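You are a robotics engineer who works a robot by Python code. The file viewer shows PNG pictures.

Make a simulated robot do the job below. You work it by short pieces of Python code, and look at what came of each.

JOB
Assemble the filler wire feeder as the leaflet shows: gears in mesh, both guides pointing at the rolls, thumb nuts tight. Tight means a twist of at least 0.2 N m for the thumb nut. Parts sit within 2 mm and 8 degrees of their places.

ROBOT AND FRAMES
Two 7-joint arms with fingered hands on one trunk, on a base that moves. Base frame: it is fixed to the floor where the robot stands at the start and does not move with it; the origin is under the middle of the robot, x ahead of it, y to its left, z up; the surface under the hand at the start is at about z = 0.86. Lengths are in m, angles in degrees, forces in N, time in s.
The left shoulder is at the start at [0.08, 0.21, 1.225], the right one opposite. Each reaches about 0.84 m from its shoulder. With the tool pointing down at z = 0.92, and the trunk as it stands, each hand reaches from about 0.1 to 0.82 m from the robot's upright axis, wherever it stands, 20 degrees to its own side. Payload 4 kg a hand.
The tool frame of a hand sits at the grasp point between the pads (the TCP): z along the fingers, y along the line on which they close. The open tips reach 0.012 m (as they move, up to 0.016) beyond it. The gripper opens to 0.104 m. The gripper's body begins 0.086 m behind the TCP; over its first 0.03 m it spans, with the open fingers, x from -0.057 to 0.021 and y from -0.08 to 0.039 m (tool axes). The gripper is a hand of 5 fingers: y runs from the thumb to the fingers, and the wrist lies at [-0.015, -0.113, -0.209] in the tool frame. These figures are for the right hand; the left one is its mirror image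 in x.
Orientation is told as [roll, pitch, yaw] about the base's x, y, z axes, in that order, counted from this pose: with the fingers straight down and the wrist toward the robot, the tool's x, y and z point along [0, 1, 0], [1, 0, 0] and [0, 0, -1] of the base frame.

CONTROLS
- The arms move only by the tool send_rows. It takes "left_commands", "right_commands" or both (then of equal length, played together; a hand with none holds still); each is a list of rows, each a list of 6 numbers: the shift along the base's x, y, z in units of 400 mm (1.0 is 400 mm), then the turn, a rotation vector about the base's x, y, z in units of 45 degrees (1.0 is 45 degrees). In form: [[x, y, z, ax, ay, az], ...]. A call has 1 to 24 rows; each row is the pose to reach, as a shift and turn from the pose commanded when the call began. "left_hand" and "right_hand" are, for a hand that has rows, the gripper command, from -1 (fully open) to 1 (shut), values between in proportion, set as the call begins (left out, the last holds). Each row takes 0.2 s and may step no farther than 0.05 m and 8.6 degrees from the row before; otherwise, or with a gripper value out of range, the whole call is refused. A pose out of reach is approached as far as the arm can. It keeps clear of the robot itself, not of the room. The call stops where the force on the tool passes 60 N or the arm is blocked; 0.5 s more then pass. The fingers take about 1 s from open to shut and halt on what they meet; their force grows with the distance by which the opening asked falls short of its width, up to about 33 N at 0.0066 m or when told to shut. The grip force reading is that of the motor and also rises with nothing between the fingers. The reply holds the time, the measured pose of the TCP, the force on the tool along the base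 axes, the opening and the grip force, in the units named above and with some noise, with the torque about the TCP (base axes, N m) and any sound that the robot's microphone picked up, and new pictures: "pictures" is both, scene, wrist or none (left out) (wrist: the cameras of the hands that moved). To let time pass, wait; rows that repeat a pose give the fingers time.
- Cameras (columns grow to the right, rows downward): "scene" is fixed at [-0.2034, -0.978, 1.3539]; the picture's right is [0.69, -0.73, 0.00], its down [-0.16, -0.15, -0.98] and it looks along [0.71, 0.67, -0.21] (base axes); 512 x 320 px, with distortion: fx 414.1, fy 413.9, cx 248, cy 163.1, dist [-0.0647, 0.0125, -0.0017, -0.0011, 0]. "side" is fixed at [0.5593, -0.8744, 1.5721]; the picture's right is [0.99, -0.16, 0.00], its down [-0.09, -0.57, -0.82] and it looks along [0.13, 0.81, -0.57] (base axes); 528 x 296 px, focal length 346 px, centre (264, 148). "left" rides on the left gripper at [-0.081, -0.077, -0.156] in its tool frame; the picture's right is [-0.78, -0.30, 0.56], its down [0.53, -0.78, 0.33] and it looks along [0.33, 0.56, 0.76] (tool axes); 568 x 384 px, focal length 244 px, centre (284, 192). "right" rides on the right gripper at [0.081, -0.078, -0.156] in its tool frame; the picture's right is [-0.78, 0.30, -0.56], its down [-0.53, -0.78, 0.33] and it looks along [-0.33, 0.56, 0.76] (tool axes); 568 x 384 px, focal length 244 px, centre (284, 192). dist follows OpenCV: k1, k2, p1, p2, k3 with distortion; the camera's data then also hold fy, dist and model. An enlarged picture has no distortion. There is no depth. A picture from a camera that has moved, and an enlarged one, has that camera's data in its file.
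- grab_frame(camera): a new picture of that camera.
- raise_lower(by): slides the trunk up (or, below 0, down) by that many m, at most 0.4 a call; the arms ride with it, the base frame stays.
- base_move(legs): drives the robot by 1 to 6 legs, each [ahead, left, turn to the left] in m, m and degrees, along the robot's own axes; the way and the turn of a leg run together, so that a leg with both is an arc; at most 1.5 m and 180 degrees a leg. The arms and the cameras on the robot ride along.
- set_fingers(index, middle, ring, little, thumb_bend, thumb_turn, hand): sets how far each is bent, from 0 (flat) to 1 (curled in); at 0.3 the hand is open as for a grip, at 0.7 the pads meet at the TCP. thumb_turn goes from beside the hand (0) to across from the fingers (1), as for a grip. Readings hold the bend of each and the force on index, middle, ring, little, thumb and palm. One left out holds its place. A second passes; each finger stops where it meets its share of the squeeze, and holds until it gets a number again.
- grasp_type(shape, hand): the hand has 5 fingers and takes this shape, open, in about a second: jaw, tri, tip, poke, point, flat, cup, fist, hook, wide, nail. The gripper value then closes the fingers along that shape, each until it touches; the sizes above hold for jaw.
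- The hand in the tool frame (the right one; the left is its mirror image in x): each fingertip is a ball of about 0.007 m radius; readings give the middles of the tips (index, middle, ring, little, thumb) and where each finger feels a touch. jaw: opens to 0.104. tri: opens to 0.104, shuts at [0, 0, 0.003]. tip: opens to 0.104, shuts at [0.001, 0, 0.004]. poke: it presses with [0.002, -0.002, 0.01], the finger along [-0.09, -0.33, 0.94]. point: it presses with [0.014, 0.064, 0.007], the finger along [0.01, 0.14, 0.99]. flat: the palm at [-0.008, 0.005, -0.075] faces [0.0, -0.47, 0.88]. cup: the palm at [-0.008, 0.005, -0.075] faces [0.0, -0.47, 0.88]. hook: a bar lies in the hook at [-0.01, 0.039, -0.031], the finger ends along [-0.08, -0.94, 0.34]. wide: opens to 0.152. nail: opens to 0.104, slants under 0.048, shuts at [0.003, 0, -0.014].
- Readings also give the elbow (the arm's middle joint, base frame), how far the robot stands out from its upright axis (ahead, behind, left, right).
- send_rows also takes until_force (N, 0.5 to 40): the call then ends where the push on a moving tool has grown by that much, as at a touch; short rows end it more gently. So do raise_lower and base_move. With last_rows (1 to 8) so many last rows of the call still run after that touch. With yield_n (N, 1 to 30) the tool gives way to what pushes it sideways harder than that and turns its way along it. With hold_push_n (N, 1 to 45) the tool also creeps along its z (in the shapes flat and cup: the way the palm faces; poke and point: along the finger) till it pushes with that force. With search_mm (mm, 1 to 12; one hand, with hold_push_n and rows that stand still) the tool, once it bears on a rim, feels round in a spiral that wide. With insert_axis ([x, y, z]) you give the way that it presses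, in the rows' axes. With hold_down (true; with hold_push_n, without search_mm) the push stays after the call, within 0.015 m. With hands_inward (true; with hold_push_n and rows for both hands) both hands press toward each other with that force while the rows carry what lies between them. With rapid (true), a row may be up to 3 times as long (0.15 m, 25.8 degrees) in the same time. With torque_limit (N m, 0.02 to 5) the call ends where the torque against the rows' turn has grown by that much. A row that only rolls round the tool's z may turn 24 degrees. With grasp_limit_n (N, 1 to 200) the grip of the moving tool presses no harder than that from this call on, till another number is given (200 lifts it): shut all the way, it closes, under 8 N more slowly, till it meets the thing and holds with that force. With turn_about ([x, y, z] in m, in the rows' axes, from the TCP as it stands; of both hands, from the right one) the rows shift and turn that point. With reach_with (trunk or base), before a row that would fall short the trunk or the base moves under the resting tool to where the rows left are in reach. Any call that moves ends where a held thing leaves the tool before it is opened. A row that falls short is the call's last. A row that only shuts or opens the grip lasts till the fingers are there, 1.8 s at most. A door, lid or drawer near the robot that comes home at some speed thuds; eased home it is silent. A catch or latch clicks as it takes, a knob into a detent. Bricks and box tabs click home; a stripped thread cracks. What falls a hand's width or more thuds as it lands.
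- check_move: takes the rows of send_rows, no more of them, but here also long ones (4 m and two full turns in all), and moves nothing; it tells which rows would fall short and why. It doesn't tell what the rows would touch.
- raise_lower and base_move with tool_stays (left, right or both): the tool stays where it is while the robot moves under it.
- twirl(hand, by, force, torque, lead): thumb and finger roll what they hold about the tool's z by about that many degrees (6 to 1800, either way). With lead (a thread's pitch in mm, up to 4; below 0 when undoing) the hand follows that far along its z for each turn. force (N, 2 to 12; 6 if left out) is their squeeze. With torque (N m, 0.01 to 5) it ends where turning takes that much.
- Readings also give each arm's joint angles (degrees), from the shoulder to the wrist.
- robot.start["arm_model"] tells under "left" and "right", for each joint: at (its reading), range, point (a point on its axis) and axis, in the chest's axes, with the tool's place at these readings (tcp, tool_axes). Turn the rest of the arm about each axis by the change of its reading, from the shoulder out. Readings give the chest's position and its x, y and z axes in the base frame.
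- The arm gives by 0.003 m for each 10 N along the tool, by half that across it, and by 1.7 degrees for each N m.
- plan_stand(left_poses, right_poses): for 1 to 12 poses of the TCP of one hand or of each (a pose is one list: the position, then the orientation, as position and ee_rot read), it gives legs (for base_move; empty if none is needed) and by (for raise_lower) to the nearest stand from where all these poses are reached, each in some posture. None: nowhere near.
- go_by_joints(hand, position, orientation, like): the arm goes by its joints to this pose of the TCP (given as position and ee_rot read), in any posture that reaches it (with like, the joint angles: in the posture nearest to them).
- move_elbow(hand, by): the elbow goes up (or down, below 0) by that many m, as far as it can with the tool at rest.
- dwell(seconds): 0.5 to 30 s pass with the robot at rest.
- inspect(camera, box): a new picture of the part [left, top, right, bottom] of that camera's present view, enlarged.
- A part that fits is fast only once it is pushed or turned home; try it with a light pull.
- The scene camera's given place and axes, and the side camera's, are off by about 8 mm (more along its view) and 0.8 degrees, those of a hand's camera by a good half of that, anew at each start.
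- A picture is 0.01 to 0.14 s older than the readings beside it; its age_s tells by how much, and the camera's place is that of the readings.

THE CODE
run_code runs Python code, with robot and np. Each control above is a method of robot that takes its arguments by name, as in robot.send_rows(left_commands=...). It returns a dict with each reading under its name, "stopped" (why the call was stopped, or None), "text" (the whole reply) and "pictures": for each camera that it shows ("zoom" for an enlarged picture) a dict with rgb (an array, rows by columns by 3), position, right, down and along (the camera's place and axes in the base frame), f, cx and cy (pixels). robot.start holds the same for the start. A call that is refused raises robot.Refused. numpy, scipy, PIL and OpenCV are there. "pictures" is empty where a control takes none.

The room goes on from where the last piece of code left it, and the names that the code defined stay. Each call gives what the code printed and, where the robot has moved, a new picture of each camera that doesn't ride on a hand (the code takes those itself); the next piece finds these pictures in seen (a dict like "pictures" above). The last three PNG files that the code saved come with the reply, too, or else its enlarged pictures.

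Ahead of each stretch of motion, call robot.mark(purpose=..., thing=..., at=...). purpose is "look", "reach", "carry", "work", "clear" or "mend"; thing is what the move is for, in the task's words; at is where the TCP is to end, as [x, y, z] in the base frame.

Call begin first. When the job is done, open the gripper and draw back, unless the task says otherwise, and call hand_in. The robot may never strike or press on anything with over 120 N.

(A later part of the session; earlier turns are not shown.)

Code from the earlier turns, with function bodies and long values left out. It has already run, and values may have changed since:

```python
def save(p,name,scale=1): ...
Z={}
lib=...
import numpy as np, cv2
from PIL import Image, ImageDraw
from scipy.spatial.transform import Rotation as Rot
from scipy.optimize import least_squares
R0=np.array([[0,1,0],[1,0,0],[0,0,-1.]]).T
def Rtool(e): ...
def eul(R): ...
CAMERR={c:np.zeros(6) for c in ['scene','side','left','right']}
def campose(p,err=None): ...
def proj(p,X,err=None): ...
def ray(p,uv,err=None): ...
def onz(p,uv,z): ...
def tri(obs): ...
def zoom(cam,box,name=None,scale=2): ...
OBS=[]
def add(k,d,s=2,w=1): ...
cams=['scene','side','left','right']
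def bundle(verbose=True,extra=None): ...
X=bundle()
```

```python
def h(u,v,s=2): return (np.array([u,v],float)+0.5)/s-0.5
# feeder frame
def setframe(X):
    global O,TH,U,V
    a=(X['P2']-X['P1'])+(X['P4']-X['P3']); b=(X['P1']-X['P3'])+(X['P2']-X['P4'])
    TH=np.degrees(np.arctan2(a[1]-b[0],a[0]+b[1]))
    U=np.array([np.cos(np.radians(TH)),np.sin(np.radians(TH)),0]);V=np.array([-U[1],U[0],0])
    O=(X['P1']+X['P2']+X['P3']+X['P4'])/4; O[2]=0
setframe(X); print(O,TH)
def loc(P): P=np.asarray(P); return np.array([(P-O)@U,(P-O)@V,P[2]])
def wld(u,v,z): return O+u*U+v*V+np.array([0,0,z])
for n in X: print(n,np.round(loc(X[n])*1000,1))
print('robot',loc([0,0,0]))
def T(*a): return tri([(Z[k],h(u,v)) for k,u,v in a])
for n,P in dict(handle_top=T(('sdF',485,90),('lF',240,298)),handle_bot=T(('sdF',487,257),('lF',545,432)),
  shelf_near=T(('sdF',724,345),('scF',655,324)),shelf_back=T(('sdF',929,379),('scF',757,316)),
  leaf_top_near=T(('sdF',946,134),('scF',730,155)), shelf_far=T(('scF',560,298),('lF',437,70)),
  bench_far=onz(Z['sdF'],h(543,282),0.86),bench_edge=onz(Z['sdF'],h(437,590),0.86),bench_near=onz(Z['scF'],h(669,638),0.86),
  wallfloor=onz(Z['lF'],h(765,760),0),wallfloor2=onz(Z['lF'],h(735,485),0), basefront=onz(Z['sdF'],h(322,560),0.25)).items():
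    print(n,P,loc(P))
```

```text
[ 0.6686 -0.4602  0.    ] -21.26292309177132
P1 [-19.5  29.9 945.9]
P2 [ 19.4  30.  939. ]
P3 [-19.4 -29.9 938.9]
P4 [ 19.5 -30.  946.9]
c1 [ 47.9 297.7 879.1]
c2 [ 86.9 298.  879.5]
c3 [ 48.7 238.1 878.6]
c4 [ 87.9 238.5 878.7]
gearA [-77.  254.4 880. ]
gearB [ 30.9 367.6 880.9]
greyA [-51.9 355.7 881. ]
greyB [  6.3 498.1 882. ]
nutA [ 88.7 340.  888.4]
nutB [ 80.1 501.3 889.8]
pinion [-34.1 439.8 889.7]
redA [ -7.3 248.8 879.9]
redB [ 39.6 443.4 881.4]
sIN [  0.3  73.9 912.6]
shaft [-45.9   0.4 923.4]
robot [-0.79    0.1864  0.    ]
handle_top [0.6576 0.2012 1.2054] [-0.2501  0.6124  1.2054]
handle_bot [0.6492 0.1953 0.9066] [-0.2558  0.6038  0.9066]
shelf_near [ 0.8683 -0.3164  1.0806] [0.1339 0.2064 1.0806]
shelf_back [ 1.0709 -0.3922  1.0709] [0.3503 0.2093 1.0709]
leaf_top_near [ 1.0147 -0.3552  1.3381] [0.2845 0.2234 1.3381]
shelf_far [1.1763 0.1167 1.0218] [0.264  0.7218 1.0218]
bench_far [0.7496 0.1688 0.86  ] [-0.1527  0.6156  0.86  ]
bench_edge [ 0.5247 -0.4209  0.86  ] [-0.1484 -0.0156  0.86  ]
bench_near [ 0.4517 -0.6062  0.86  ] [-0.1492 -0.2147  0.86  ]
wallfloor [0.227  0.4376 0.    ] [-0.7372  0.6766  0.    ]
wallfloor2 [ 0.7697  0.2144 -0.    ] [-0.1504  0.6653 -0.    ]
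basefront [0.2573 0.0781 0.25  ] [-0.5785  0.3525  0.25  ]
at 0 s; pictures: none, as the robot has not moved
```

```python
def extra(E,X):
    r=[]
    for a,b in [('gearA','gearB'),('redA','redB'),('greyA','greyB'),('nutA','nutB'),('c1','c4'),('c2','c3'),('c1','c2'),('P1','P4'),('P2','P3')]:
        r.append((X[a][2]-X[b][2])/0.0002)
    return r
X=bundle(False,extra); setframe(X); print(O,TH)
for c in cams: print(c,np.round(CAMERR[c][:3]*1000,1),np.round(np.degrees(CAMERR[c][3:]),2))
for n in X: print(n,np.round(loc(X[n])*1000,1))
def zat(p,uv,P):
    # height at which the ray passes nearest the vertical line through P, and the miss
    c,d=ray(p,uv); t=((P[:2]-c[:2])@d[:2])/(d[:2]@d[:2]); Q=c+t*d; return Q[2],np.linalg.norm(Q[:2]-P[:2])
def circ(P,r,z=None,n=48):
    a=np.linspace(0,2*np.pi,n+1); z=P[2] if z is None else z
    return np.stack([P[0]+r*np.cos(a),P[1]+r*np.sin(a),0*a+z],1)
def sq(P,a,b,z,th):
    u=np.array([np.cos(np.radians(th)),np.sin(np.radians(th))]);v=np.array([-u[1],u[0]])
    return np.array([[*(P[:2]+i*a/2*u+j*b/2*v),z] for i,j in [(1,1),(1,-1),(-1,-1),(-1,1),(1,1)]])
def overlay(p,curves,name,s=2,gain=1,crop=None):
    im=Image.fromarray(np.clip(p['rgb']*float(gain),0,255).astype(np.uint8)); im=im.resize((im.width*s,im.height*s),Image.LANCZOS); a=np.array(im)
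    for C in curves:
        col=(0,255,0)
        if isinstance(C,tuple): C,col=C
        q=(proj(p,np.atleast_2d(C))+0.5)*s-0.5
        if len(q)==1: cv2.drawMarker(a,tuple(int(round(x)) for x in q[0]),col,cv2.MARKER_CROSS,9,1)
        else: cv2.polylines(a,[np.round(q*16).astype(np.int32)],False,col,1,cv2.LINE_AA,4)
    if crop: a=a[crop[1]:crop[3],crop[0]:crop[2]]
    Image.fromarray(a).save(name)
def diam(k,n,u1,u2,v,dz=0):
    z=X[n][2]+dz; return np.linalg.norm(onz(Z[k],h(u1,v),z)-onz(Z[k],h(u2,v),z))
print('red',diam('sd2','redA',390,556,290),'grey',diam('sd1','greyA',134,285,494),'gear',diam('sd2','gearA',61,294,236,-.003),'hub',diam('sd2','gearA',134,221,226),'hole',diam('sd2','gearA',155,199,226),'nut',diam('sd2','nutA',865,977,56),'nuthole',diam('sd2','nutA',907,935,56),'pin',diam('sd1','pinion',260,387,308,-.012),'chole',diam('sd2','c4',874,906,391))
zf=X['redA'][2]
cur=[]
for n,r,hh in [('redA',.018,.014),('redB',.018,.014),('greyA',.018,.014),('greyB',.018,.014)]:
    cur+=[circ(X[n],r),circ(X[n],r,X[n][2]-hh),circ(X[n],.005)]
for n in ['gearA','gearB']:
    cur+=[circ(X[n],.0275,X[n][2]-.003),circ(X[n],.0275,X[n][2]-.013),circ(X[n],.01)]
for n in ['nutA','nutB']:
    cur+=[circ(X[n],.013),circ(X[n],.013,X[n][2]-.012),circ(X[n],.007,X[n][2]-.022)]
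n='pinion';cur+=[sq(X[n],.014,.014,X[n][2],TH),circ(X[n],.0175,X[n][2]-.012),circ(X[n],.0175,X[n][2]-.022)]
overlay(Z['sc1'],cur,'a.png');overlay(Z['sd1'],cur,'b.png');overlay(Z['sd2'],cur,'c.png')
```

```text
[ 0.6687 -0.4613  0.    ] -21.162479015384758
scene [-0.5  0.8  4.3] [-0.38  0.17  0.23]
side [-4.4 -0.9 -4. ] [-0.22 -0.   -0.01]
left [-2.4  3.3 -2.8] [-0.38 -0.14  0.03]
right [ 2.  -0.6  5.3] [-0.28  0.43 -0.27]
P1 [-19.5  29.8 944.5]
P2 [ 19.6  29.9 937.2]
P3 [-19.6 -29.9 937.2]
P4 [ 19.5 -29.7 944.6]
c1 [ 49.2 298.5 875.7]
c2 [ 88.5 298.9 875.8]
c3 [ 49.7 238.5 875.7]
c4 [ 89.1 238.9 875.7]
gearA [-76.3 255.1 877.2]
gearB [ 32.5 368.8 877.2]
greyA [-50.7 356.9 877.5]
greyB [  8.3 500.4 877.5]
nutA [ 90.3 340.8 885.1]
nutB [ 82.6 503.6 885.1]
pinion [-32.4 441.6 885.8]
redA [ -6.4 249.3 877. ]
redB [ 41.7 445.2 877.1]
sIN [  0.6  73.9 910.5]
shaft [-46.    0.4 921.8]
red 0.038048349134104764 grey 0.0380094038000944 gear 0.0544109645278283 hub 0.020284761032392074 hole 0.010258959350658915 nut 0.027074938347277935 nuthole 0.006768734586806237 pin 0.03400374115225491 chole 0.007155166986108871
at 0 s; pictures: a.png, b.png, c.png
```

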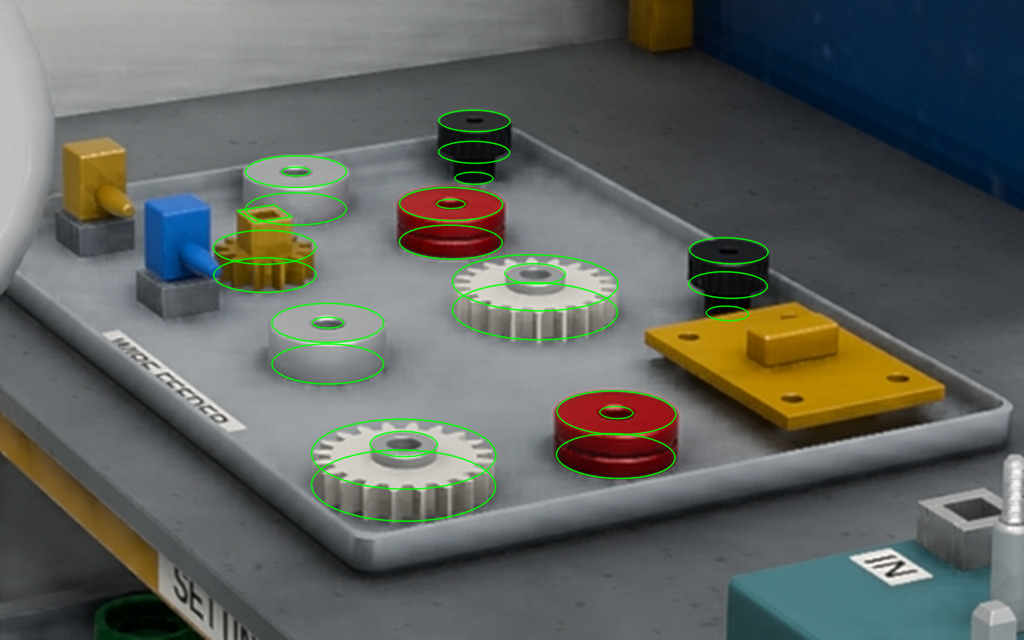

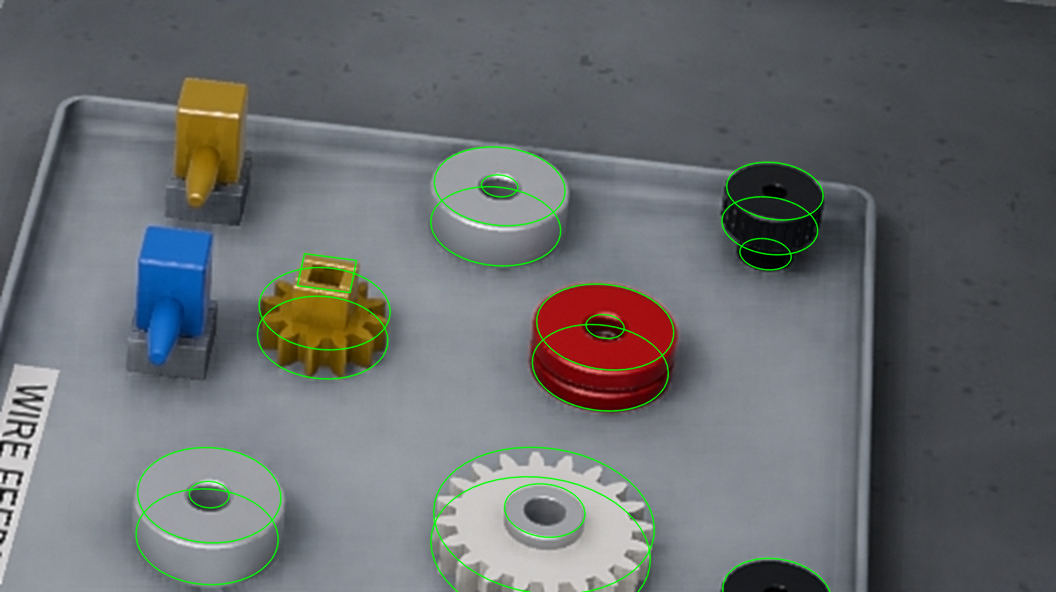

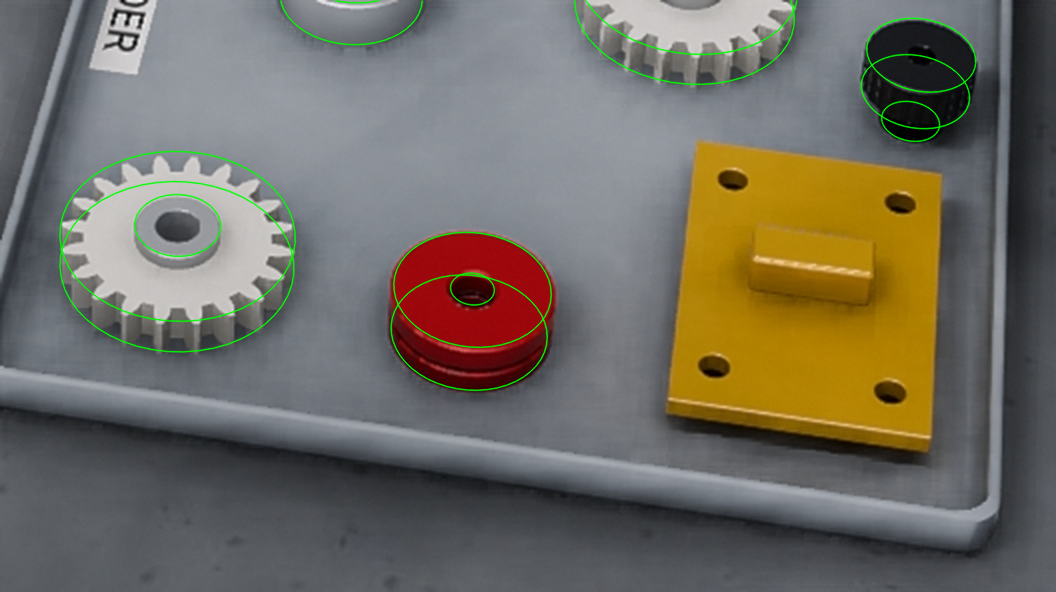

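```python
Z['sc3']=zoom('scene',[305,225,375,268]); 
zd=0.8985
cur=[]
for n in ['P1','P3']:
    cur+=[circ(X[n],.005,zd),circ(X[n],.005,zd+.028),circ(X[n],.003)]
for n in ['P2','P4']:
    cur+=[circ(X[n],.008,zd),circ(X[n],.008,zd+.014),circ(X[n],.005,zd+.028),circ(X[n],.003)]
cur+=[sq(X['shaft'],.008,.008,zd,TH),sq(X['shaft'],.008,.008,zd+.02,TH),sq(X['shaft'],.005,.005,X['shaft'][2],TH)]
for v in (.074,-.074):
    P=wld(0,v,0); cur+=[sq(P,.022,.022,zd,TH),sq(P,.022,.022,zd+.012,TH),sq(P,.0125,.0125,zd+.012,TH)]
overlay(Z['sc3'],cur,'a.png');overlay(Z['sd3'],cur,'b.png')
# guides
yt=T(('sd1',214,96),('sc1',94,145),('r_tray0',294,94)); bt=T(('sd1',177,244),('sc1',177,202),('r_tray0',413,238))
yn=T(('sd1',196,202),('sc1',129,212),('r_tray0',347,182),('l_tray0',240,598)); bn=T(('sd1',157,360),('sc1',217,272),('r_tray0',463,317),('l_tray0',390,539))
print(loc(yt),loc(bt),loc(yn),loc(bn))
hd=T(('sd2',814,248),('sc1',792,324),('l_tray0',669,134)); print('handle',loc(hd))
cur=[]
for P in (yt,bt):
    cur+=[sq(P,.018,.018,P[2],TH),sq(P,.018,.018,P[2]-.024,TH),sq(P,.022,.022,0.8635,TH),sq(P,.022,.022,0.8635+.012,TH)]
C=(X['c1']+X['c2']+X['c3']+X['c4'])/4
cur+=[sq(C,.056,.080,C[2],TH),sq(C,.056,.08,C[2]-.004,TH),sq(C,.026,.010,C[2],TH),sq(C,.026,.010,C[2]+.01,TH)]
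overlay(Z['sc1'],cur,'c.png')
```

```text
[-0.0719  0.4957  0.8997] [-0.0715  0.4274  0.8995] [-0.0717  0.4666  0.8844] [-0.0707  0.3988  0.884 ]
handle [0.0689 0.2679 0.8871]
at 0 s; pictures: a.png, b.png, c.png
```

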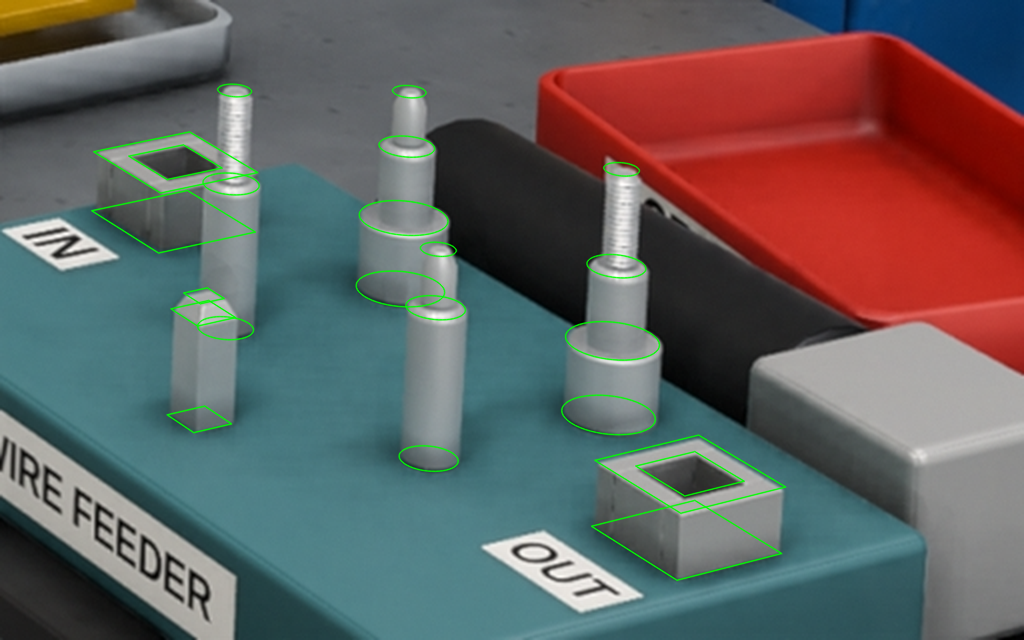

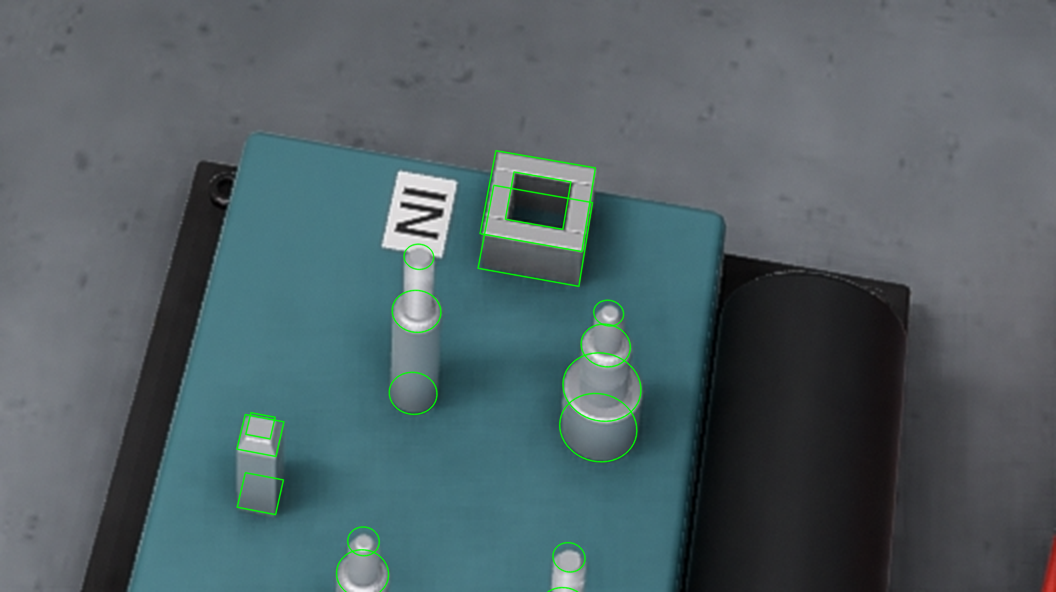

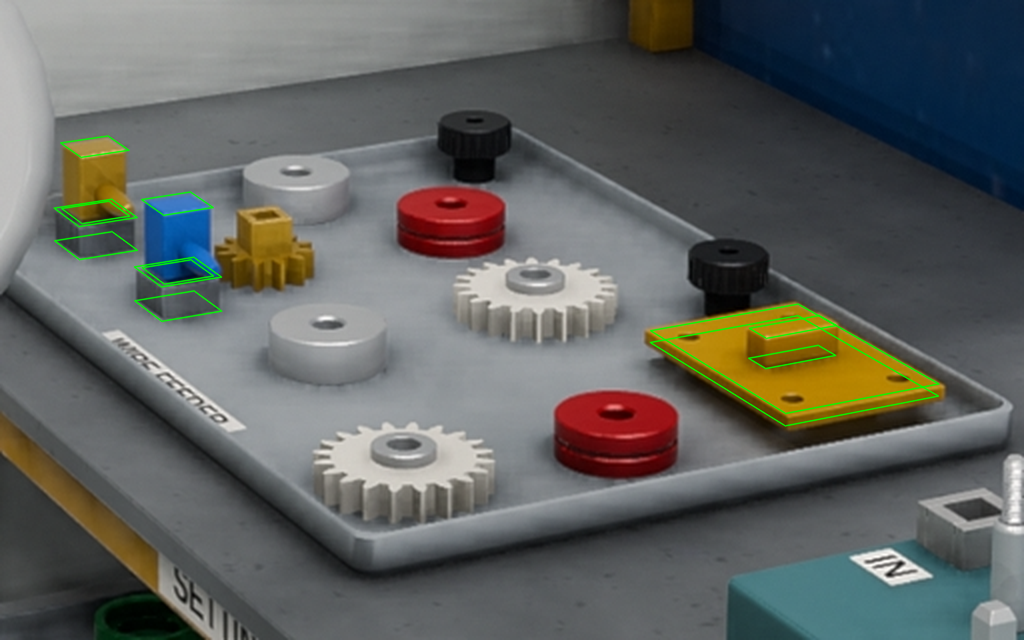

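```python
AM=robot.start['arm_model']
def fk(hand,q,full=False):
    m=AM[hand]; R=np.eye(3); t=np.zeros(3); pts=[]
    for i in range(7):
        p=np.array(m['point'][i]); a=np.array(m['axis'][i]); a=a/np.linalg.norm(a)
        pts.append(R@p+t)
        Ri=Rot.from_rotvec(a*np.radians(q[i]-m['at'][i])).as_matrix()
        t=R@(p-Ri@p)+t; R=R@Ri
    P=R@np.array(m['tcp'])+t; RT=R@np.array(m['tool_axes']).T
    return (P,RT,np.array(pts)) if full else (P,RT)
def ik(hand,P,RT,q0,w=2e-4):
    lo,hi=np.array(AM[hand]['range']).T
    def f(q):
        p,r=fk(hand,q); return np.concatenate([(p-P)*10,Rot.from_matrix(r@RT.T).as_rotvec()*2,(q-q0)*w])
    s=least_squares(f,np.clip(q0,lo+1.01,hi-1.01),bounds=(lo+1,hi-1),max_nfev=40)
    return s.x,np.linalg.norm(s.fun[:6])
def test(stand,poses,dz=0,hand='right'):
    u,v,hd=stand; B=wld(u,v,1.2246+dz); Rb=Rot.from_euler('z',TH+hd,degrees=True).as_matrix()
    out=[]
    q=np.array(AM[hand]['at'])
    for n,(pu,pv,pz,psi) in poses:
        qq=q.copy()
        for ps in np.linspace(0,psi,max(2,int(abs(psi)/45)+1)):
            qq,e=ik(hand,Rb.T@(wld(pu,pv,pz)-B),Rb.T@Rtool([0,0,TH+ps]),qq)
        el=loc(Rb@fk(hand,qq,True)[2][3]+B)
        print(n.ljust(10),round(e,3),np.round(qq),'elbow',np.round(el,2))
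poses=[('pin90',(-.032,.44,.885,90)),('shaft0',(-.046,0,.92,0)),('shaft-90',(-.046,0,.92,-90)),('g1',(-.02,.03,.91,-45)),('g2',(-.02,-.03,.91,45)),('nutB',(.083,.504,.88,0)),('yel90',(-.072,.496,.9,90)),('out-90',(0,-.074,.93,-90)),('out-90hi',(0,-.074,1.0,-90)),('out180',(0,-.074,.93,180)),('cov90',(.069,.269,.885,90)),('put90',(0,0,.94,90))]
import time
for st in [(-.6,.25,0),(-.56,.2,21)]:
    print(st); test(st,poses)
```

```text
(-0.6, 0.25, 0)
pin90      0.001 [-28.  73. -25.   8.  59. -64. -70.] elbow [-0.27  0.16  1.12]
shaft0     0.0 [ 37.  34. -39.  94.  18. -82.   8.] elbow [-0.41 -0.06  0.97]
shaft-90   0.0 [  -6.   45.   -5.   67.  -36. -114.   85.] elbow [-0.33  0.06  1.  ]
g1         0.0 [ 17.  41. -39.  81.  -8. -97.  61.] elbow [-0.35 -0.02  0.99]
g2         0.0 [ 38.  47. -32.  68.  52. -84. -49.] elbow [-0.37 -0.09  1.01]
nutB       0.6 [-40.  75. -49.   3.  15. -42.  60.] elbow [-0.29  0.22  1.14]
yel90      0.0 [-32.  72. -28.  16.  58. -64. -59.] elbow [-0.28  0.18  1.11]
out-90     0.0 [  13.   56.  -29.   54.  -14. -109.   89.] elbow [-0.29 -0.02  1.04]
out-90hi   0.0 [   7.   60.  -14.   57.  -28. -114.   78.] elbow [-0.27  0.01  1.06]
out180     0.516 [  19.   83.  -93.   22.   90. -111. -171.] elbow [-0.25 -0.07  1.19]
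cov90      0.215 [-10.  76. -20.   3.  58. -70. -88.] elbow [-0.24  0.09  1.14]
put90      0.0 [  24.   68.  -30.   32.   65. -100.  -93.] elbow [-0.28 -0.08  1.1 ]
(-0.56, 0.2, 21)
pin90      0.0 [  4.  53. -44.  56.  57. -69. -40.] elbow [-0.19  0.09  1.03]
shaft0     0.0 [ 51.  11. -22. 118.   9. -91.  -5.] elbow [-0.38  0.01  0.93]
shaft-90   0.0 [ -15.   30.   31.   95.  -59. -114.   70.] elbow [-0.31  0.12  0.96]
g1         0.0 [  34.   20.  -30.  106.  -23. -104.   53.] elbow [-0.33  0.    0.94]
g2         0.0 [  61.   27.  -19.   95.   43. -100.  -51.] elbow [-0.33 -0.05  0.95]
nutB       0.087 [-28.  76. -48.   3.  14. -56.  65.] elbow [-0.21  0.24  1.14]
yel90      0.0 [ -4.  55. -44.  55.  54. -67. -32.] elbow [-0.19  0.12  1.04]
out-90     0.0 [  17.   34.    4.   87.  -44. -114.   69.] elbow [-0.26  0.04  0.97]
out-90hi   0.0 [   4.   45.   23.   89.  -61. -114.   54.] elbow [-0.22  0.1   1.  ]
out180     0.0 [  52.   85. -103.   44.  104. -114. -167.] elbow [-0.17 -0.14  1.2 ]
cov90      0.0 [ 22.  55. -36.  49.  62. -81. -65.] elbow [-0.18  0.02  1.04]
put90      0.0 [  55.   46.  -26.   73.   61. -114.  -79.] elbow [-0.25 -0.09  1.01]
at 0 s; pictures: none, as the robot has not moved
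```

```python
poses=[('pin90',(-.032,.44,.885,90)),('pin-90',(-.032,.44,.885,-90)),('shaft0',(-.046,0,.92,0)),('shaft90',(-.046,0,.92,90)),('shaft-90',(-.046,0,.92,-90)),('g1',(-.02,.03,.91,-45)),('g2',(-.02,-.03,.91,45)),('nutB',(.083,.504,.88,0)),('nutB20',(.083,.504,.88,20)),('yel90',(-.072,.496,.9,90)),('yel90hi',(-.072,.496,.98,90)),('out-90',(0,-.074,.93,-90)),('out-90hi',(0,-.074,1.0,-90)),('cov90',(.069,.269,.885,90)),('cov-90',(.069,.269,.885,-90)),('put90',(0,0,.94,90)),('put-90',(0,0,.94,-90))]
for st in [(-.56,.06,0),(-.55,.02,10)]:
    print(st); test(st,poses,hand='left')
```

```text
(-0.56, 0.06, 0)
pin90      0.0 [-23.  47.  53.  73. -69. -84.  59.] elbow [-0.29  0.17  1.01]
pin-90     0.001 [  23.   61.   26.   35.    8. -114. -121.] elbow [-0.25  0.36  1.06]
shaft0     0.0 [-61.  40.  35.  83. -37. -81.  20.] elbow [-0.41  0.11  0.98]
shaft90    0.0 [ -49.   71.   35.   23.  -64. -111.  120.] elbow [-0.31  0.05  1.11]
shaft-90   0.0 [ -35.   50.   31.   64.   13. -101.  -74.] elbow [-0.31  0.14  1.02]
g1         0.0 [-44.  41.  37.  80.  -2. -83. -37.] elbow [-0.36  0.14  0.99]
g2         0.0 [-56.  58.  29.  46. -61. -92.  76.] elbow [-0.35  0.06  1.05]
nutB       0.0 [ 10.  59.  50.  47. -14. -67. -50.] elbow [-0.23  0.3   1.06]
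nutB20     0.0 [  3.  56.  51.  53. -26. -61. -26.] elbow [-0.24  0.27  1.05]
yel90      0.0 [-19.  46.  57.  82. -66. -81.  47.] elbow [-0.29  0.19  1.01]
yel90hi    0.0 [-14.  52.  47.  86. -68. -92.  40.] elbow [-0.27  0.2   1.03]
out-90     0.0 [-35.  65.  32.  37.   6. -86. -73.] elbow [-0.27  0.11  1.08]
out-90hi   0.0 [-36.  71.  34.  40.   3. -94. -70.] elbow [-0.26  0.1   1.11]
cov90      0.0 [-22.  63.  37.  32. -69. -92.  92.] elbow [-0.25  0.16  1.08]
cov-90     0.0 [   7.   73.   40.   12.   -2.  -92. -107.] elbow [-0.2   0.29  1.12]
put90      0.079 [ -40.   82.   31.    3.  -60. -105.  126.] elbow [-0.27  0.07  1.16]
put-90     0.0 [-31.  60.  33.  49.   8. -97. -77.] elbow [-0.27  0.13  1.06]
(-0.55, 0.02, 10)
pin90      0.0 [-23.  50.  48.  63. -68. -82.  60.] elbow [-0.3   0.18  1.02]
pin-90     0.001 [  21.   76.   38.    3.   -7. -100. -124.] elbow [-0.26  0.38  1.14]
shaft0     0.0 [-64.  40.  34.  81. -34. -79.  16.] elbow [-0.41  0.09  0.99]
shaft90    0.0 [ -54.   71.   32.   22.  -63. -109.  117.] elbow [-0.32  0.04  1.11]
shaft-90   0.0 [ -39.   53.   30.   58.   13. -100.  -78.] elbow [-0.32  0.12  1.03]
g1         0.0 [-47.  43.  35.  75.   0. -83. -41.] elbow [-0.36  0.12  1.  ]
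g2         0.0 [-61.  58.  27.  46. -59. -90.  73.] elbow [-0.36  0.05  1.05]
nutB       0.0 [  9.  66.  49.  29. -17. -60. -48.] elbow [-0.25  0.31  1.09]
nutB20     0.0 [  2.  62.  48.  38. -28. -55. -23.] elbow [-0.25  0.28  1.07]
yel90      0.0 [-20.  49.  51.  72. -66. -80.  49.] elbow [-0.3   0.19  1.02]
yel90hi    0.0 [-17.  55.  44.  76. -66. -90.  42.] elbow [-0.28  0.2   1.04]
out-90     0.0 [-39.  69.  33.  29.   6. -85. -77.] elbow [-0.28  0.1   1.1 ]
out-90hi   0.0 [-40.  74.  34.  33.   3. -93. -73.] elbow [-0.27  0.09  1.13]
cov90      0.0 [-23.  69.  31.  18. -66. -89.  96.] elbow [-0.25  0.17  1.1 ]
cov-90     0.172 [   2.   77.   41.    3.   -4.  -86. -109.] elbow [-0.23  0.29  1.14]
put90      0.104 [ -46.   82.   29.    3.  -59. -103.  122.] elbow [-0.28  0.06  1.16]
put-90     0.0 [-35.  64.  32.  41.   8. -96. -81.] elbow [-0.28  0.12  1.08]
at 0 s; pictures: none, as the robot has not moved
```

```python
B=wld(-.535,.06,0); th=np.radians(TH-3)
al=Rot.from_euler('z',-th/2).apply(B)/(2*np.sin(th/2)/th)
print(B,al)
robot.mark(purpose='reach',thing='pinion',at=[float(x) for x in X['pinion']])
r=robot.base_move(legs=[[float(al[0]),float(al[1]),float(np.degrees(th))]])
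print(r['text'])
Z['lF1']=zoom('left',[0,0,568,384],'a.png')
```

```text
[ 0.1914 -0.2122  0.    ] [ 0.2333 -0.1687  0.    ]
time: 2.5
left_position: [0.6496, -0.3672, 1.1355]
left_ee_rot: [0.3, 0.3, -25.2]
left_contact_force: [-1.4, 0.1, -0.8]
left_wrist_torque: [0.01, -0.03, -0.02]
left_grip_width: 0.1039
left_grip_force: 0.0
left_shape: jaw
left_bend: [0.3, 0.3, 0.3, 0.3, 0.3, 0.97]
left_finger forces: [0.1, 0.0, 0.0, 0.0, 0.0, 0.0]
left_fingertips: [[-0.006, 0.0579, 0.003], [0.0108, 0.0587, 0.0042], [0.0276, 0.0603, 0.0003], [0.0426, 0.0581, -0.019], [-0.0003, -0.0585, 0.0017]]
left_joint angles: [-49.5, 64.3, 28.4, 104.1, -47.4, -115.5, -11.9]
left_elbow: [0.4147, -0.315, 1.0819]
right_position: [0.5373, -0.7251, 1.1641]
right_ee_rot: [0.2, 0.2, -25.1]
right_contact_force: [0.7, -0.3, 0.1]
right_wrist_torque: [0.03, 0.01, -0.04]
right_grip_width: 0.1037
right_grip_force: 0.2
right_shape: jaw
right_bend: [0.3, 0.3, 0.3, 0.3, 0.3, 0.97]
right_finger forces: [0.0, 0.0, 0.0, 0.0, 0.0, 0.0]
right_fingertips: [[0.0059, 0.0581, 0.003], [-0.0112, 0.0593, 0.0042], [-0.0287, 0.0596, 0.0001], [-0.0431, 0.0566, -0.0185], [0.0006, -0.0596, 0.0018]]
right_joint angles: [38.2, 70.2, -23.5, 93.0, 39.8, -115.5, 9.8]
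right_elbow: [0.2924, -0.6871, 1.1069]
trunk travel left (down, up): [-0.6, 0.24]
robot x, y, heading: [0.191, -0.2162, -25.2]
stands out: [0.606, 0.27, 0.298, 0.457]
chest position: [0.1944, -0.2181, 1.2248]
chest axes: [[0.9058, -0.4236, -0.0035], [0.4236, 0.9058, 0.0021], [0.0023, -0.0034, 1.0]]
at 2 s; pictures: scene, side, a.png
```

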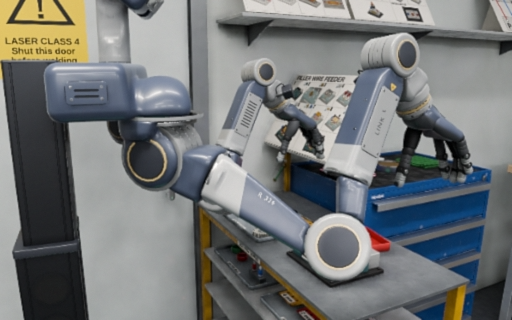

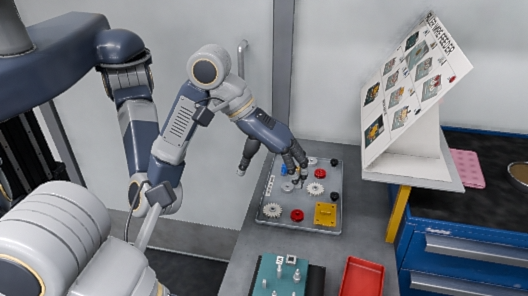

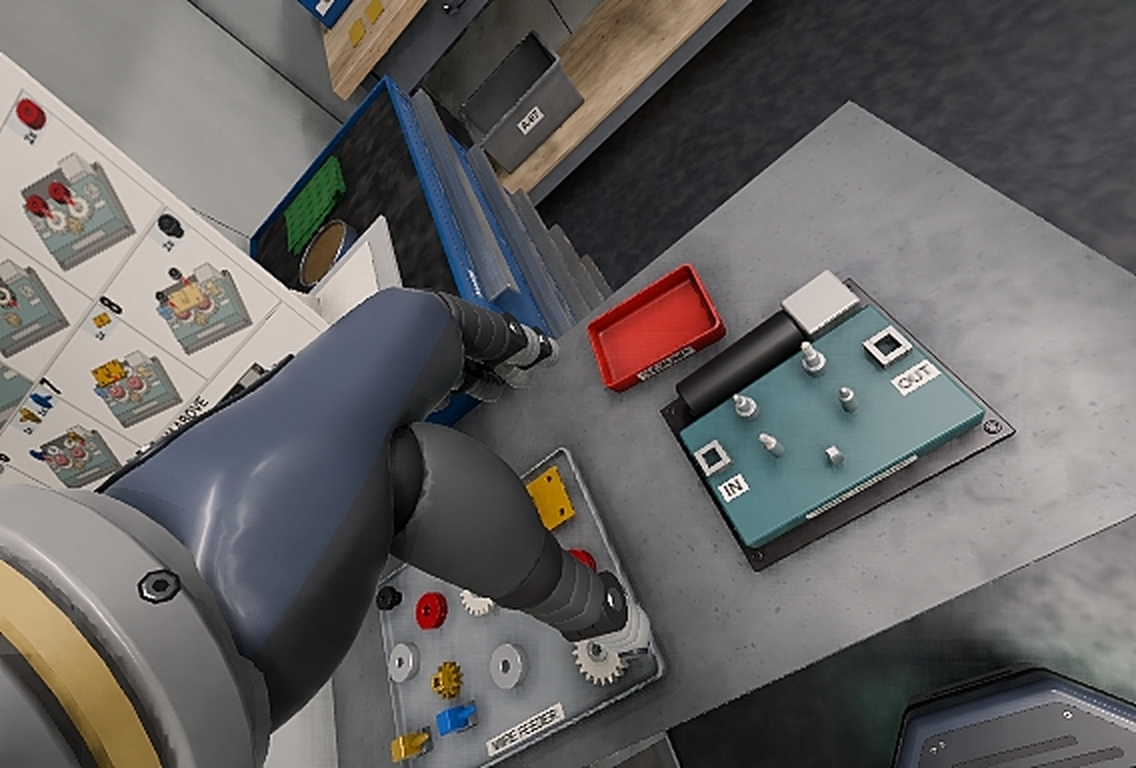

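```python
Z['l1_base']=zoom('left',[338,150,478,255],'a.png')
Z['l1_tray']=zoom('left',[180,280,330,384],'b.png')
zoom('left',[0,40,150,260],'c.png');
```

```text
at 2 s; pictures: a.png, b.png, c.png
```

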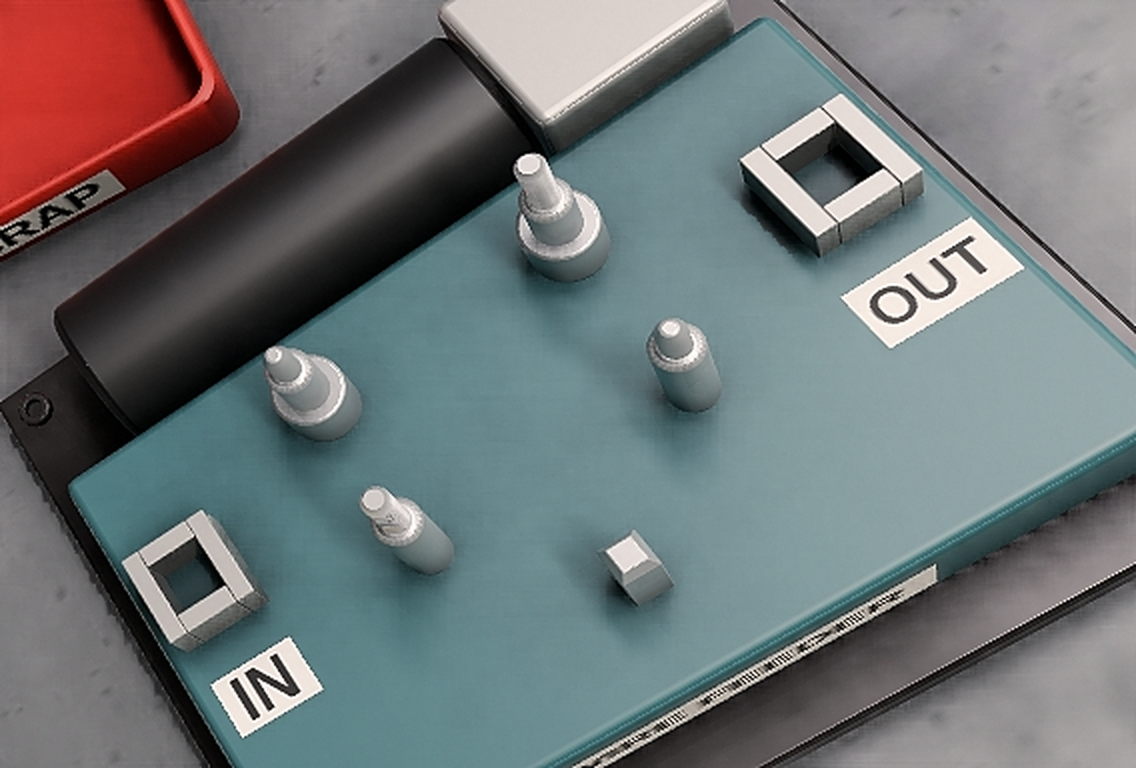

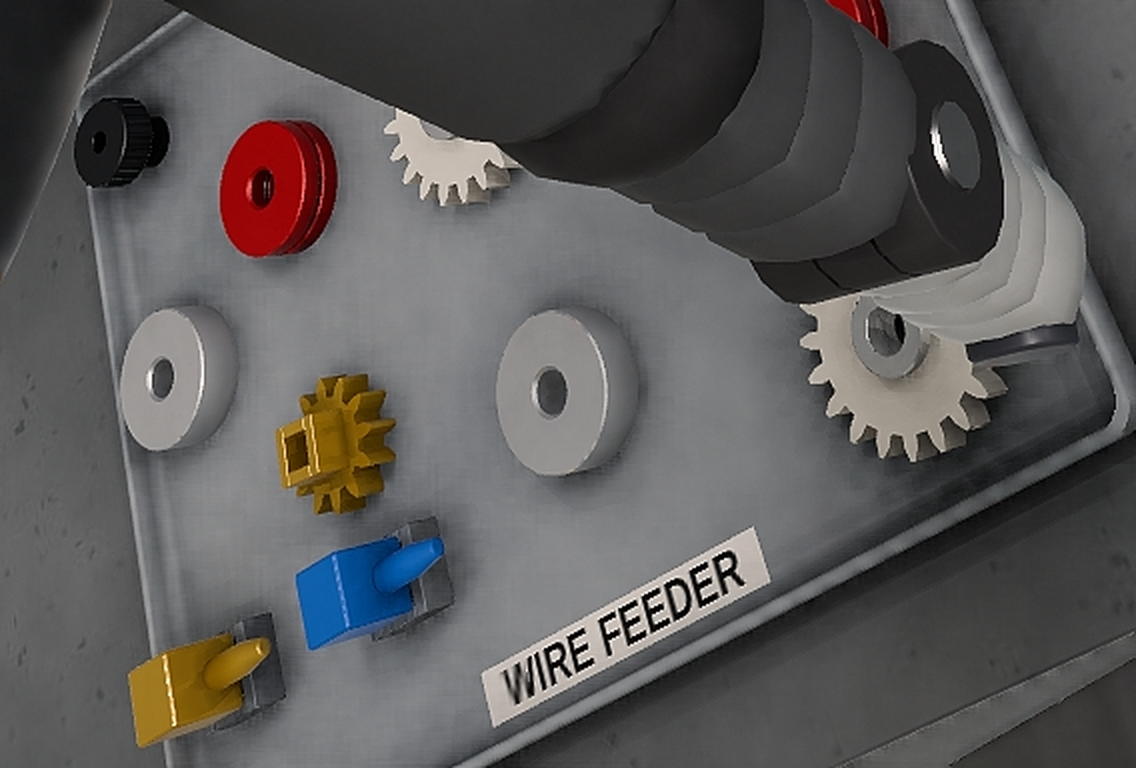

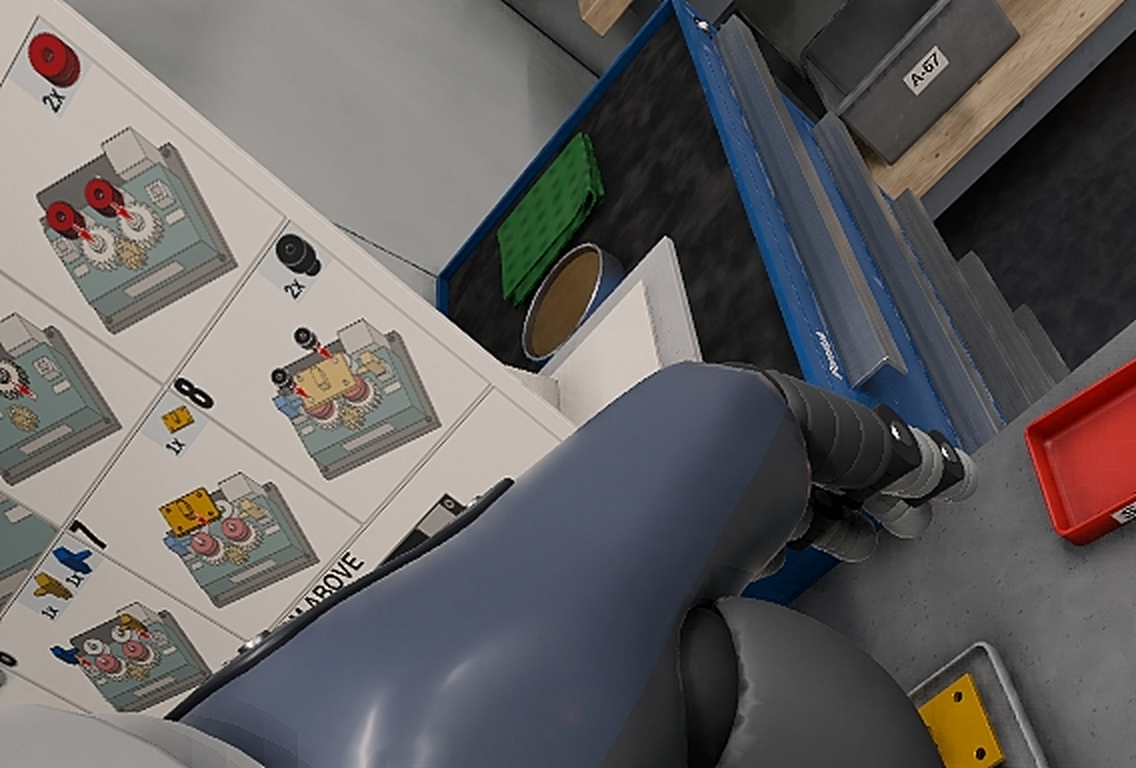

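```python
add('l1_base',dict(P1=(375,499),P2=(274,355),P3=(670,328),P4=(530,166),shaft=(627,553),sIN=(187,577),sOUT=(831,162)))
add('sc2',dict(sOUT=(638,338)))
add('l1_tray',dict(nutB=(99,141),redB=(261,187),greyB=(159,378),greyA=(548,391),pinion=(297,451)))
def gid(p): return (p['cam'],)+tuple(np.round(p['position'],4))
GERR={}
def campose(p,err=None):
    R=np.array([p['right'],p['down'],p['along']],float).T
    Uu,S,Vt=np.linalg.svd(R); R=Uu@Vt
    e=(CAMERR[p['cam']]+GERR.get(gid(p),0)) if err is None else err
    return np.array(p['position'],float)+R@e[:3], R@Rot.from_rotvec(e[3:]).as_matrix()
def bundle(verbose=True):
    names=sorted({o[1] for o in OBS}); names=[n for n in names if sum(o[1]==n for o in OBS)>1]
    X0=np.array([tri([(Z[k],uv) for k,n2,uv,w in OBS if n2==n]) for n in names])
    keys=sorted({o[0] for o in OBS}); G=sorted({gid(Z[k]) for k in keys if Z[k]['cam'] in('left','right')})
    byk={k:[(names.index(n),uv,w) for k2,n,uv,w in OBS if k2==k and n in names] for k in keys}
    byk={k:(np.array([a[0] for a in v]),np.array([a[1] for a in v]),np.array([a[2] for a in v])) for k,v in byk.items() if v}
    ng=24+6*len(G)
    def res(x):
        E={c:x[6*i:6*i+6] for i,c in enumerate(cams)}; GE={g:x[24+6*i:30+6*i] for i,g in enumerate(G)}; XX=x[ng:].reshape(-1,3)
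        r=[]
        for k,(ii,uv,w) in byk.items():
            r+=list(((proj(Z[k],XX[ii],E[Z[k]['cam']]+GE.get(gid(Z[k]),0))-uv)*w[:,None]/0.6).ravel())
        for c in cams:
            s=1 if c in('scene','side') else 0.55
            r+=list(E[c][:3]/(0.005*s))+list(E[c][3:]/(np.radians(0.5)*s))
        for g in G: r+=list(GE[g][:3]/0.0004)+list(GE[g][3:]/np.radians(0.1))
        r+=list(extra(E,dict(zip(names,XX))))
        return np.array(r)
    x0=np.concatenate([CAMERR[c] for c in cams]+[GERR.get(g,np.zeros(6)) for g in G]+[X0.ravel()])
    s=least_squares(res,x0,x_scale=0.001)
    for i,c in enumerate(cams): CAMERR[c]=s.x[6*i:6*i+6].copy()
    for i,g in enumerate(G): GERR[g]=s.x[24+6*i:30+6*i].copy()
    XN=dict(zip(names,s.x[ng:].reshape(-1,3))); setframe(XN)
    if verbose:
        print('O',O,TH,'cost',s.cost,len(s.fun))
        for c in cams: print(c,np.round(CAMERR[c][:3]*1000,1),np.round(np.degrees(CAMERR[c][3:]),2))
        for g in G: print(g[0],np.round(GERR[g][:3]*1000,1),np.round(np.degrees(GERR[g][3:]),2))
        if verbose>1:
          for n in names: print(n,np.round(loc(XN[n])*1000,1),[float(np.round(np.linalg.norm(proj(Z[k],XN[n])-uv),1)) for k,n2,uv,w in OBS if n2==n])
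    return XN
X=bundle(2)
def rect(p,C,half=0.03,n=500,z=None):
    # top view in the feeder frame: up = +u (away from the robot), left = +v
    g=np.linspace(half,-half,n); uu,vv=np.meshgrid(g,g,indexing='ij')
    P=np.array([C[0],C[1],C[2] if z is None else z])+uu[...,None]*U+vv[...,None]*V
    q=proj(p,P).astype(np.float32)
    return cv2.remap(p['rgb'],q[...,0],q[...,1],cv2.INTER_CUBIC)
def cross(a):
    a=a.copy(); n=a.shape[0]; c=(n-1)//2; cv2.drawMarker(a,(c,c),(0,255,0),cv2.MARKER_CROSS,15,1); return a
ims=[rect(Z['l1_base'],X['shaft'],.012,380),rect(Z['sd3'],X['shaft'],.012,380),rect(Z['r_base0'],X['shaft'],.012,380)]
im2=[rect(Z['l1_tray'],X['pinion'],.02,380),rect(Z['sd1'],X['pinion'],.02,380),rect(Z['l_tray0'],X['pinion'],.02,380)]
save(np.vstack([np.hstack([cross(i) for i in ims]),np.hstack([cross(i) for i in im2])]),'a.png')
```

```text
O [ 0.6688 -0.4622  0.    ] -21.234499714798673 cost 31.044322552804253 207
scene [0.5 0.8 3.9] [-0.4   0.15  0.17]
side [-4.9 -1.1 -4.8] [-0.27  0.03 -0.07]
left [-2.   3.7 -2.4] [-0.29 -0.05 -0.05]
right [ 2.2 -0.9  5.1] [-0.3   0.44 -0.29]
left [-0.1  0.  -0.1] [-0.03 -0.04  0.01]
left [0.  0.  0.1] [-0.    0.03 -0.02]
right [ 0.  -0.   0.1] [-0.04  0.06 -0.04]
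P1 [-19.5  29.9 944.5] [0.1, 0.5, 0.8, 0.2]
P2 [ 19.6  30.  937.3] [0.2, 0.3, 0.7, 0.3]
P3 [-19.5 -30.  937.3] [0.2, 0.2, 0.2]
P4 [ 19.4 -29.8 944.7] [1.1, 0.1, 0.4]
c1 [ 48.9 298.7 875.6] [0.1, 0.4, 0.4, 0.4]
c2 [ 88.2 299.2 875.6] [0.2, 0.3, 0.6]
c3 [ 49.5 238.7 875.6] [0.2, 0.2, 0.1, 0.3]
c4 [ 88.9 239.2 875.5] [0.1, 0.5, 0.3, 0.3]
gearA [-76.6 255.2 876.8] [0.3, 0.3, 0.6, 0.5]
gearB [ 32.  369.1 876.9] [0.1, 0.2, 0.0, 0.1]
greyA [-51.  357.1 877.1] [0.1, 0.2, 0.6, 0.2, 0.4]
greyB [  7.7 500.8 877.1] [0.4, 0.3, 0.4, 0.4, 0.4]
nutA [ 89.9 341.3 884.8] [0.3, 0.2, 0.3]
nutB [ 82.  504.  884.8] [0.3, 0.0, 0.2, 0.2]
pinion [-33.1 441.7 885.3] [0.7, 0.2, 0.7, 0.6, 0.7]
redA [ -6.6 249.5 876.7] [0.3, 0.1, 0.3, 0.1]
redB [ 41.1 445.5 876.8] [0.5, 0.6, 0.7, 0.9, 0.1]
sIN [  0.3  74.1 910.4] [0.4, 0.3, 0.7, 1.0]
sOUT [  0.3 -74.5 910.3] [0.1, 0.1]
shaft [-46.    0.1 921.9] [1.1, 0.8, 0.3, 0.6]
at 2 s; pictures: a.png
```

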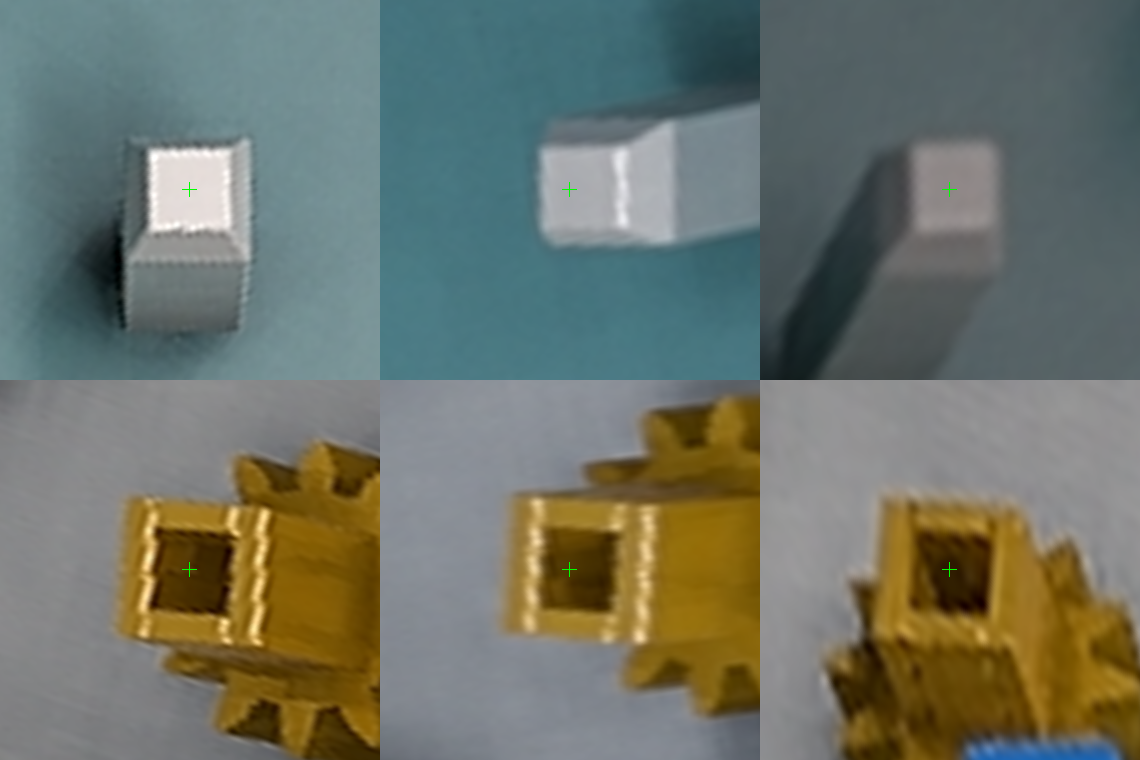

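```python
r=robot.grasp_type(shape='tip',hand='left'); print(r['text'])
zoom('left',[0,0,568,384],'a.png');
zoom('side',[200,90,330,200],'b.png');
```

```text
time: 3.4
left_position: [0.65, -0.3651, 1.1349]
left_ee_rot: [0.2, 0.2, -25.2]
left_contact_force: [-0.2, -0.2, -0.7]
left_wrist_torque: [-0.02, -0.01, 0.0]
left_grip_width: 0.098
left_grip_force: 0.0
left_shape: tip
left_bend: [0.31, 0.92, 0.93, 0.92, 0.33, 0.97]
left_finger forces: [0.0, 0.1, 0.1, 0.0, 0.0, 0.1]
left_fingertips: [[0.0007, 0.0584, 0.0026], [0.0088, -0.0036, -0.0469], [0.0262, -0.0069, -0.0533], [0.0357, -0.0091, -0.0551], [-0.0003, -0.0585, 0.0017]]
left_joint angles: [-49.5, 64.3, 28.3, 104.2, -47.4, -115.5, -11.9]
left_elbow: [0.4147, -0.315, 1.0819]
right_position: [0.5363, -0.7231, 1.1649]
right_ee_rot: [0.2, 0.2, -25.0]
right_contact_force: [0.5, -0.4, 0.0]
right_wrist_torque: [-0.04, 0.03, 0.0]
right_grip_width: 0.1037
right_grip_force: 0.0
right_shape: jaw
right_bend: [0.3, 0.3, 0.3, 0.3, 0.3, 0.97]
right_finger forces: [0.0, 0.0, 0.1, 0.0, 0.0, 0.0]
right_fingertips: [[0.0059, 0.0581, 0.003], [-0.0112, 0.0593, 0.0042], [-0.0287, 0.0596, 0.0001], [-0.0431, 0.0566, -0.0185], [0.0006, -0.0596, 0.0018]]
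right_joint angles: [38.1, 70.2, -23.5, 93.1, 39.8, -115.6, 9.9]
right_elbow: [0.2924, -0.6871, 1.1069]
trunk travel left (down, up): [-0.6, 0.24]
robot x, y, heading: [0.1911, -0.2163, -25.2]
stands out: [0.605, 0.27, 0.3, 0.456]
chest position: [0.1937, -0.2164, 1.2247]
chest axes: [[0.9059, -0.4235, -0.0026], [0.4235, 0.9059, 0.0012], [0.0018, -0.0022, 1.0]]
at 4 s; pictures: scene, side, a.png, b.png
```

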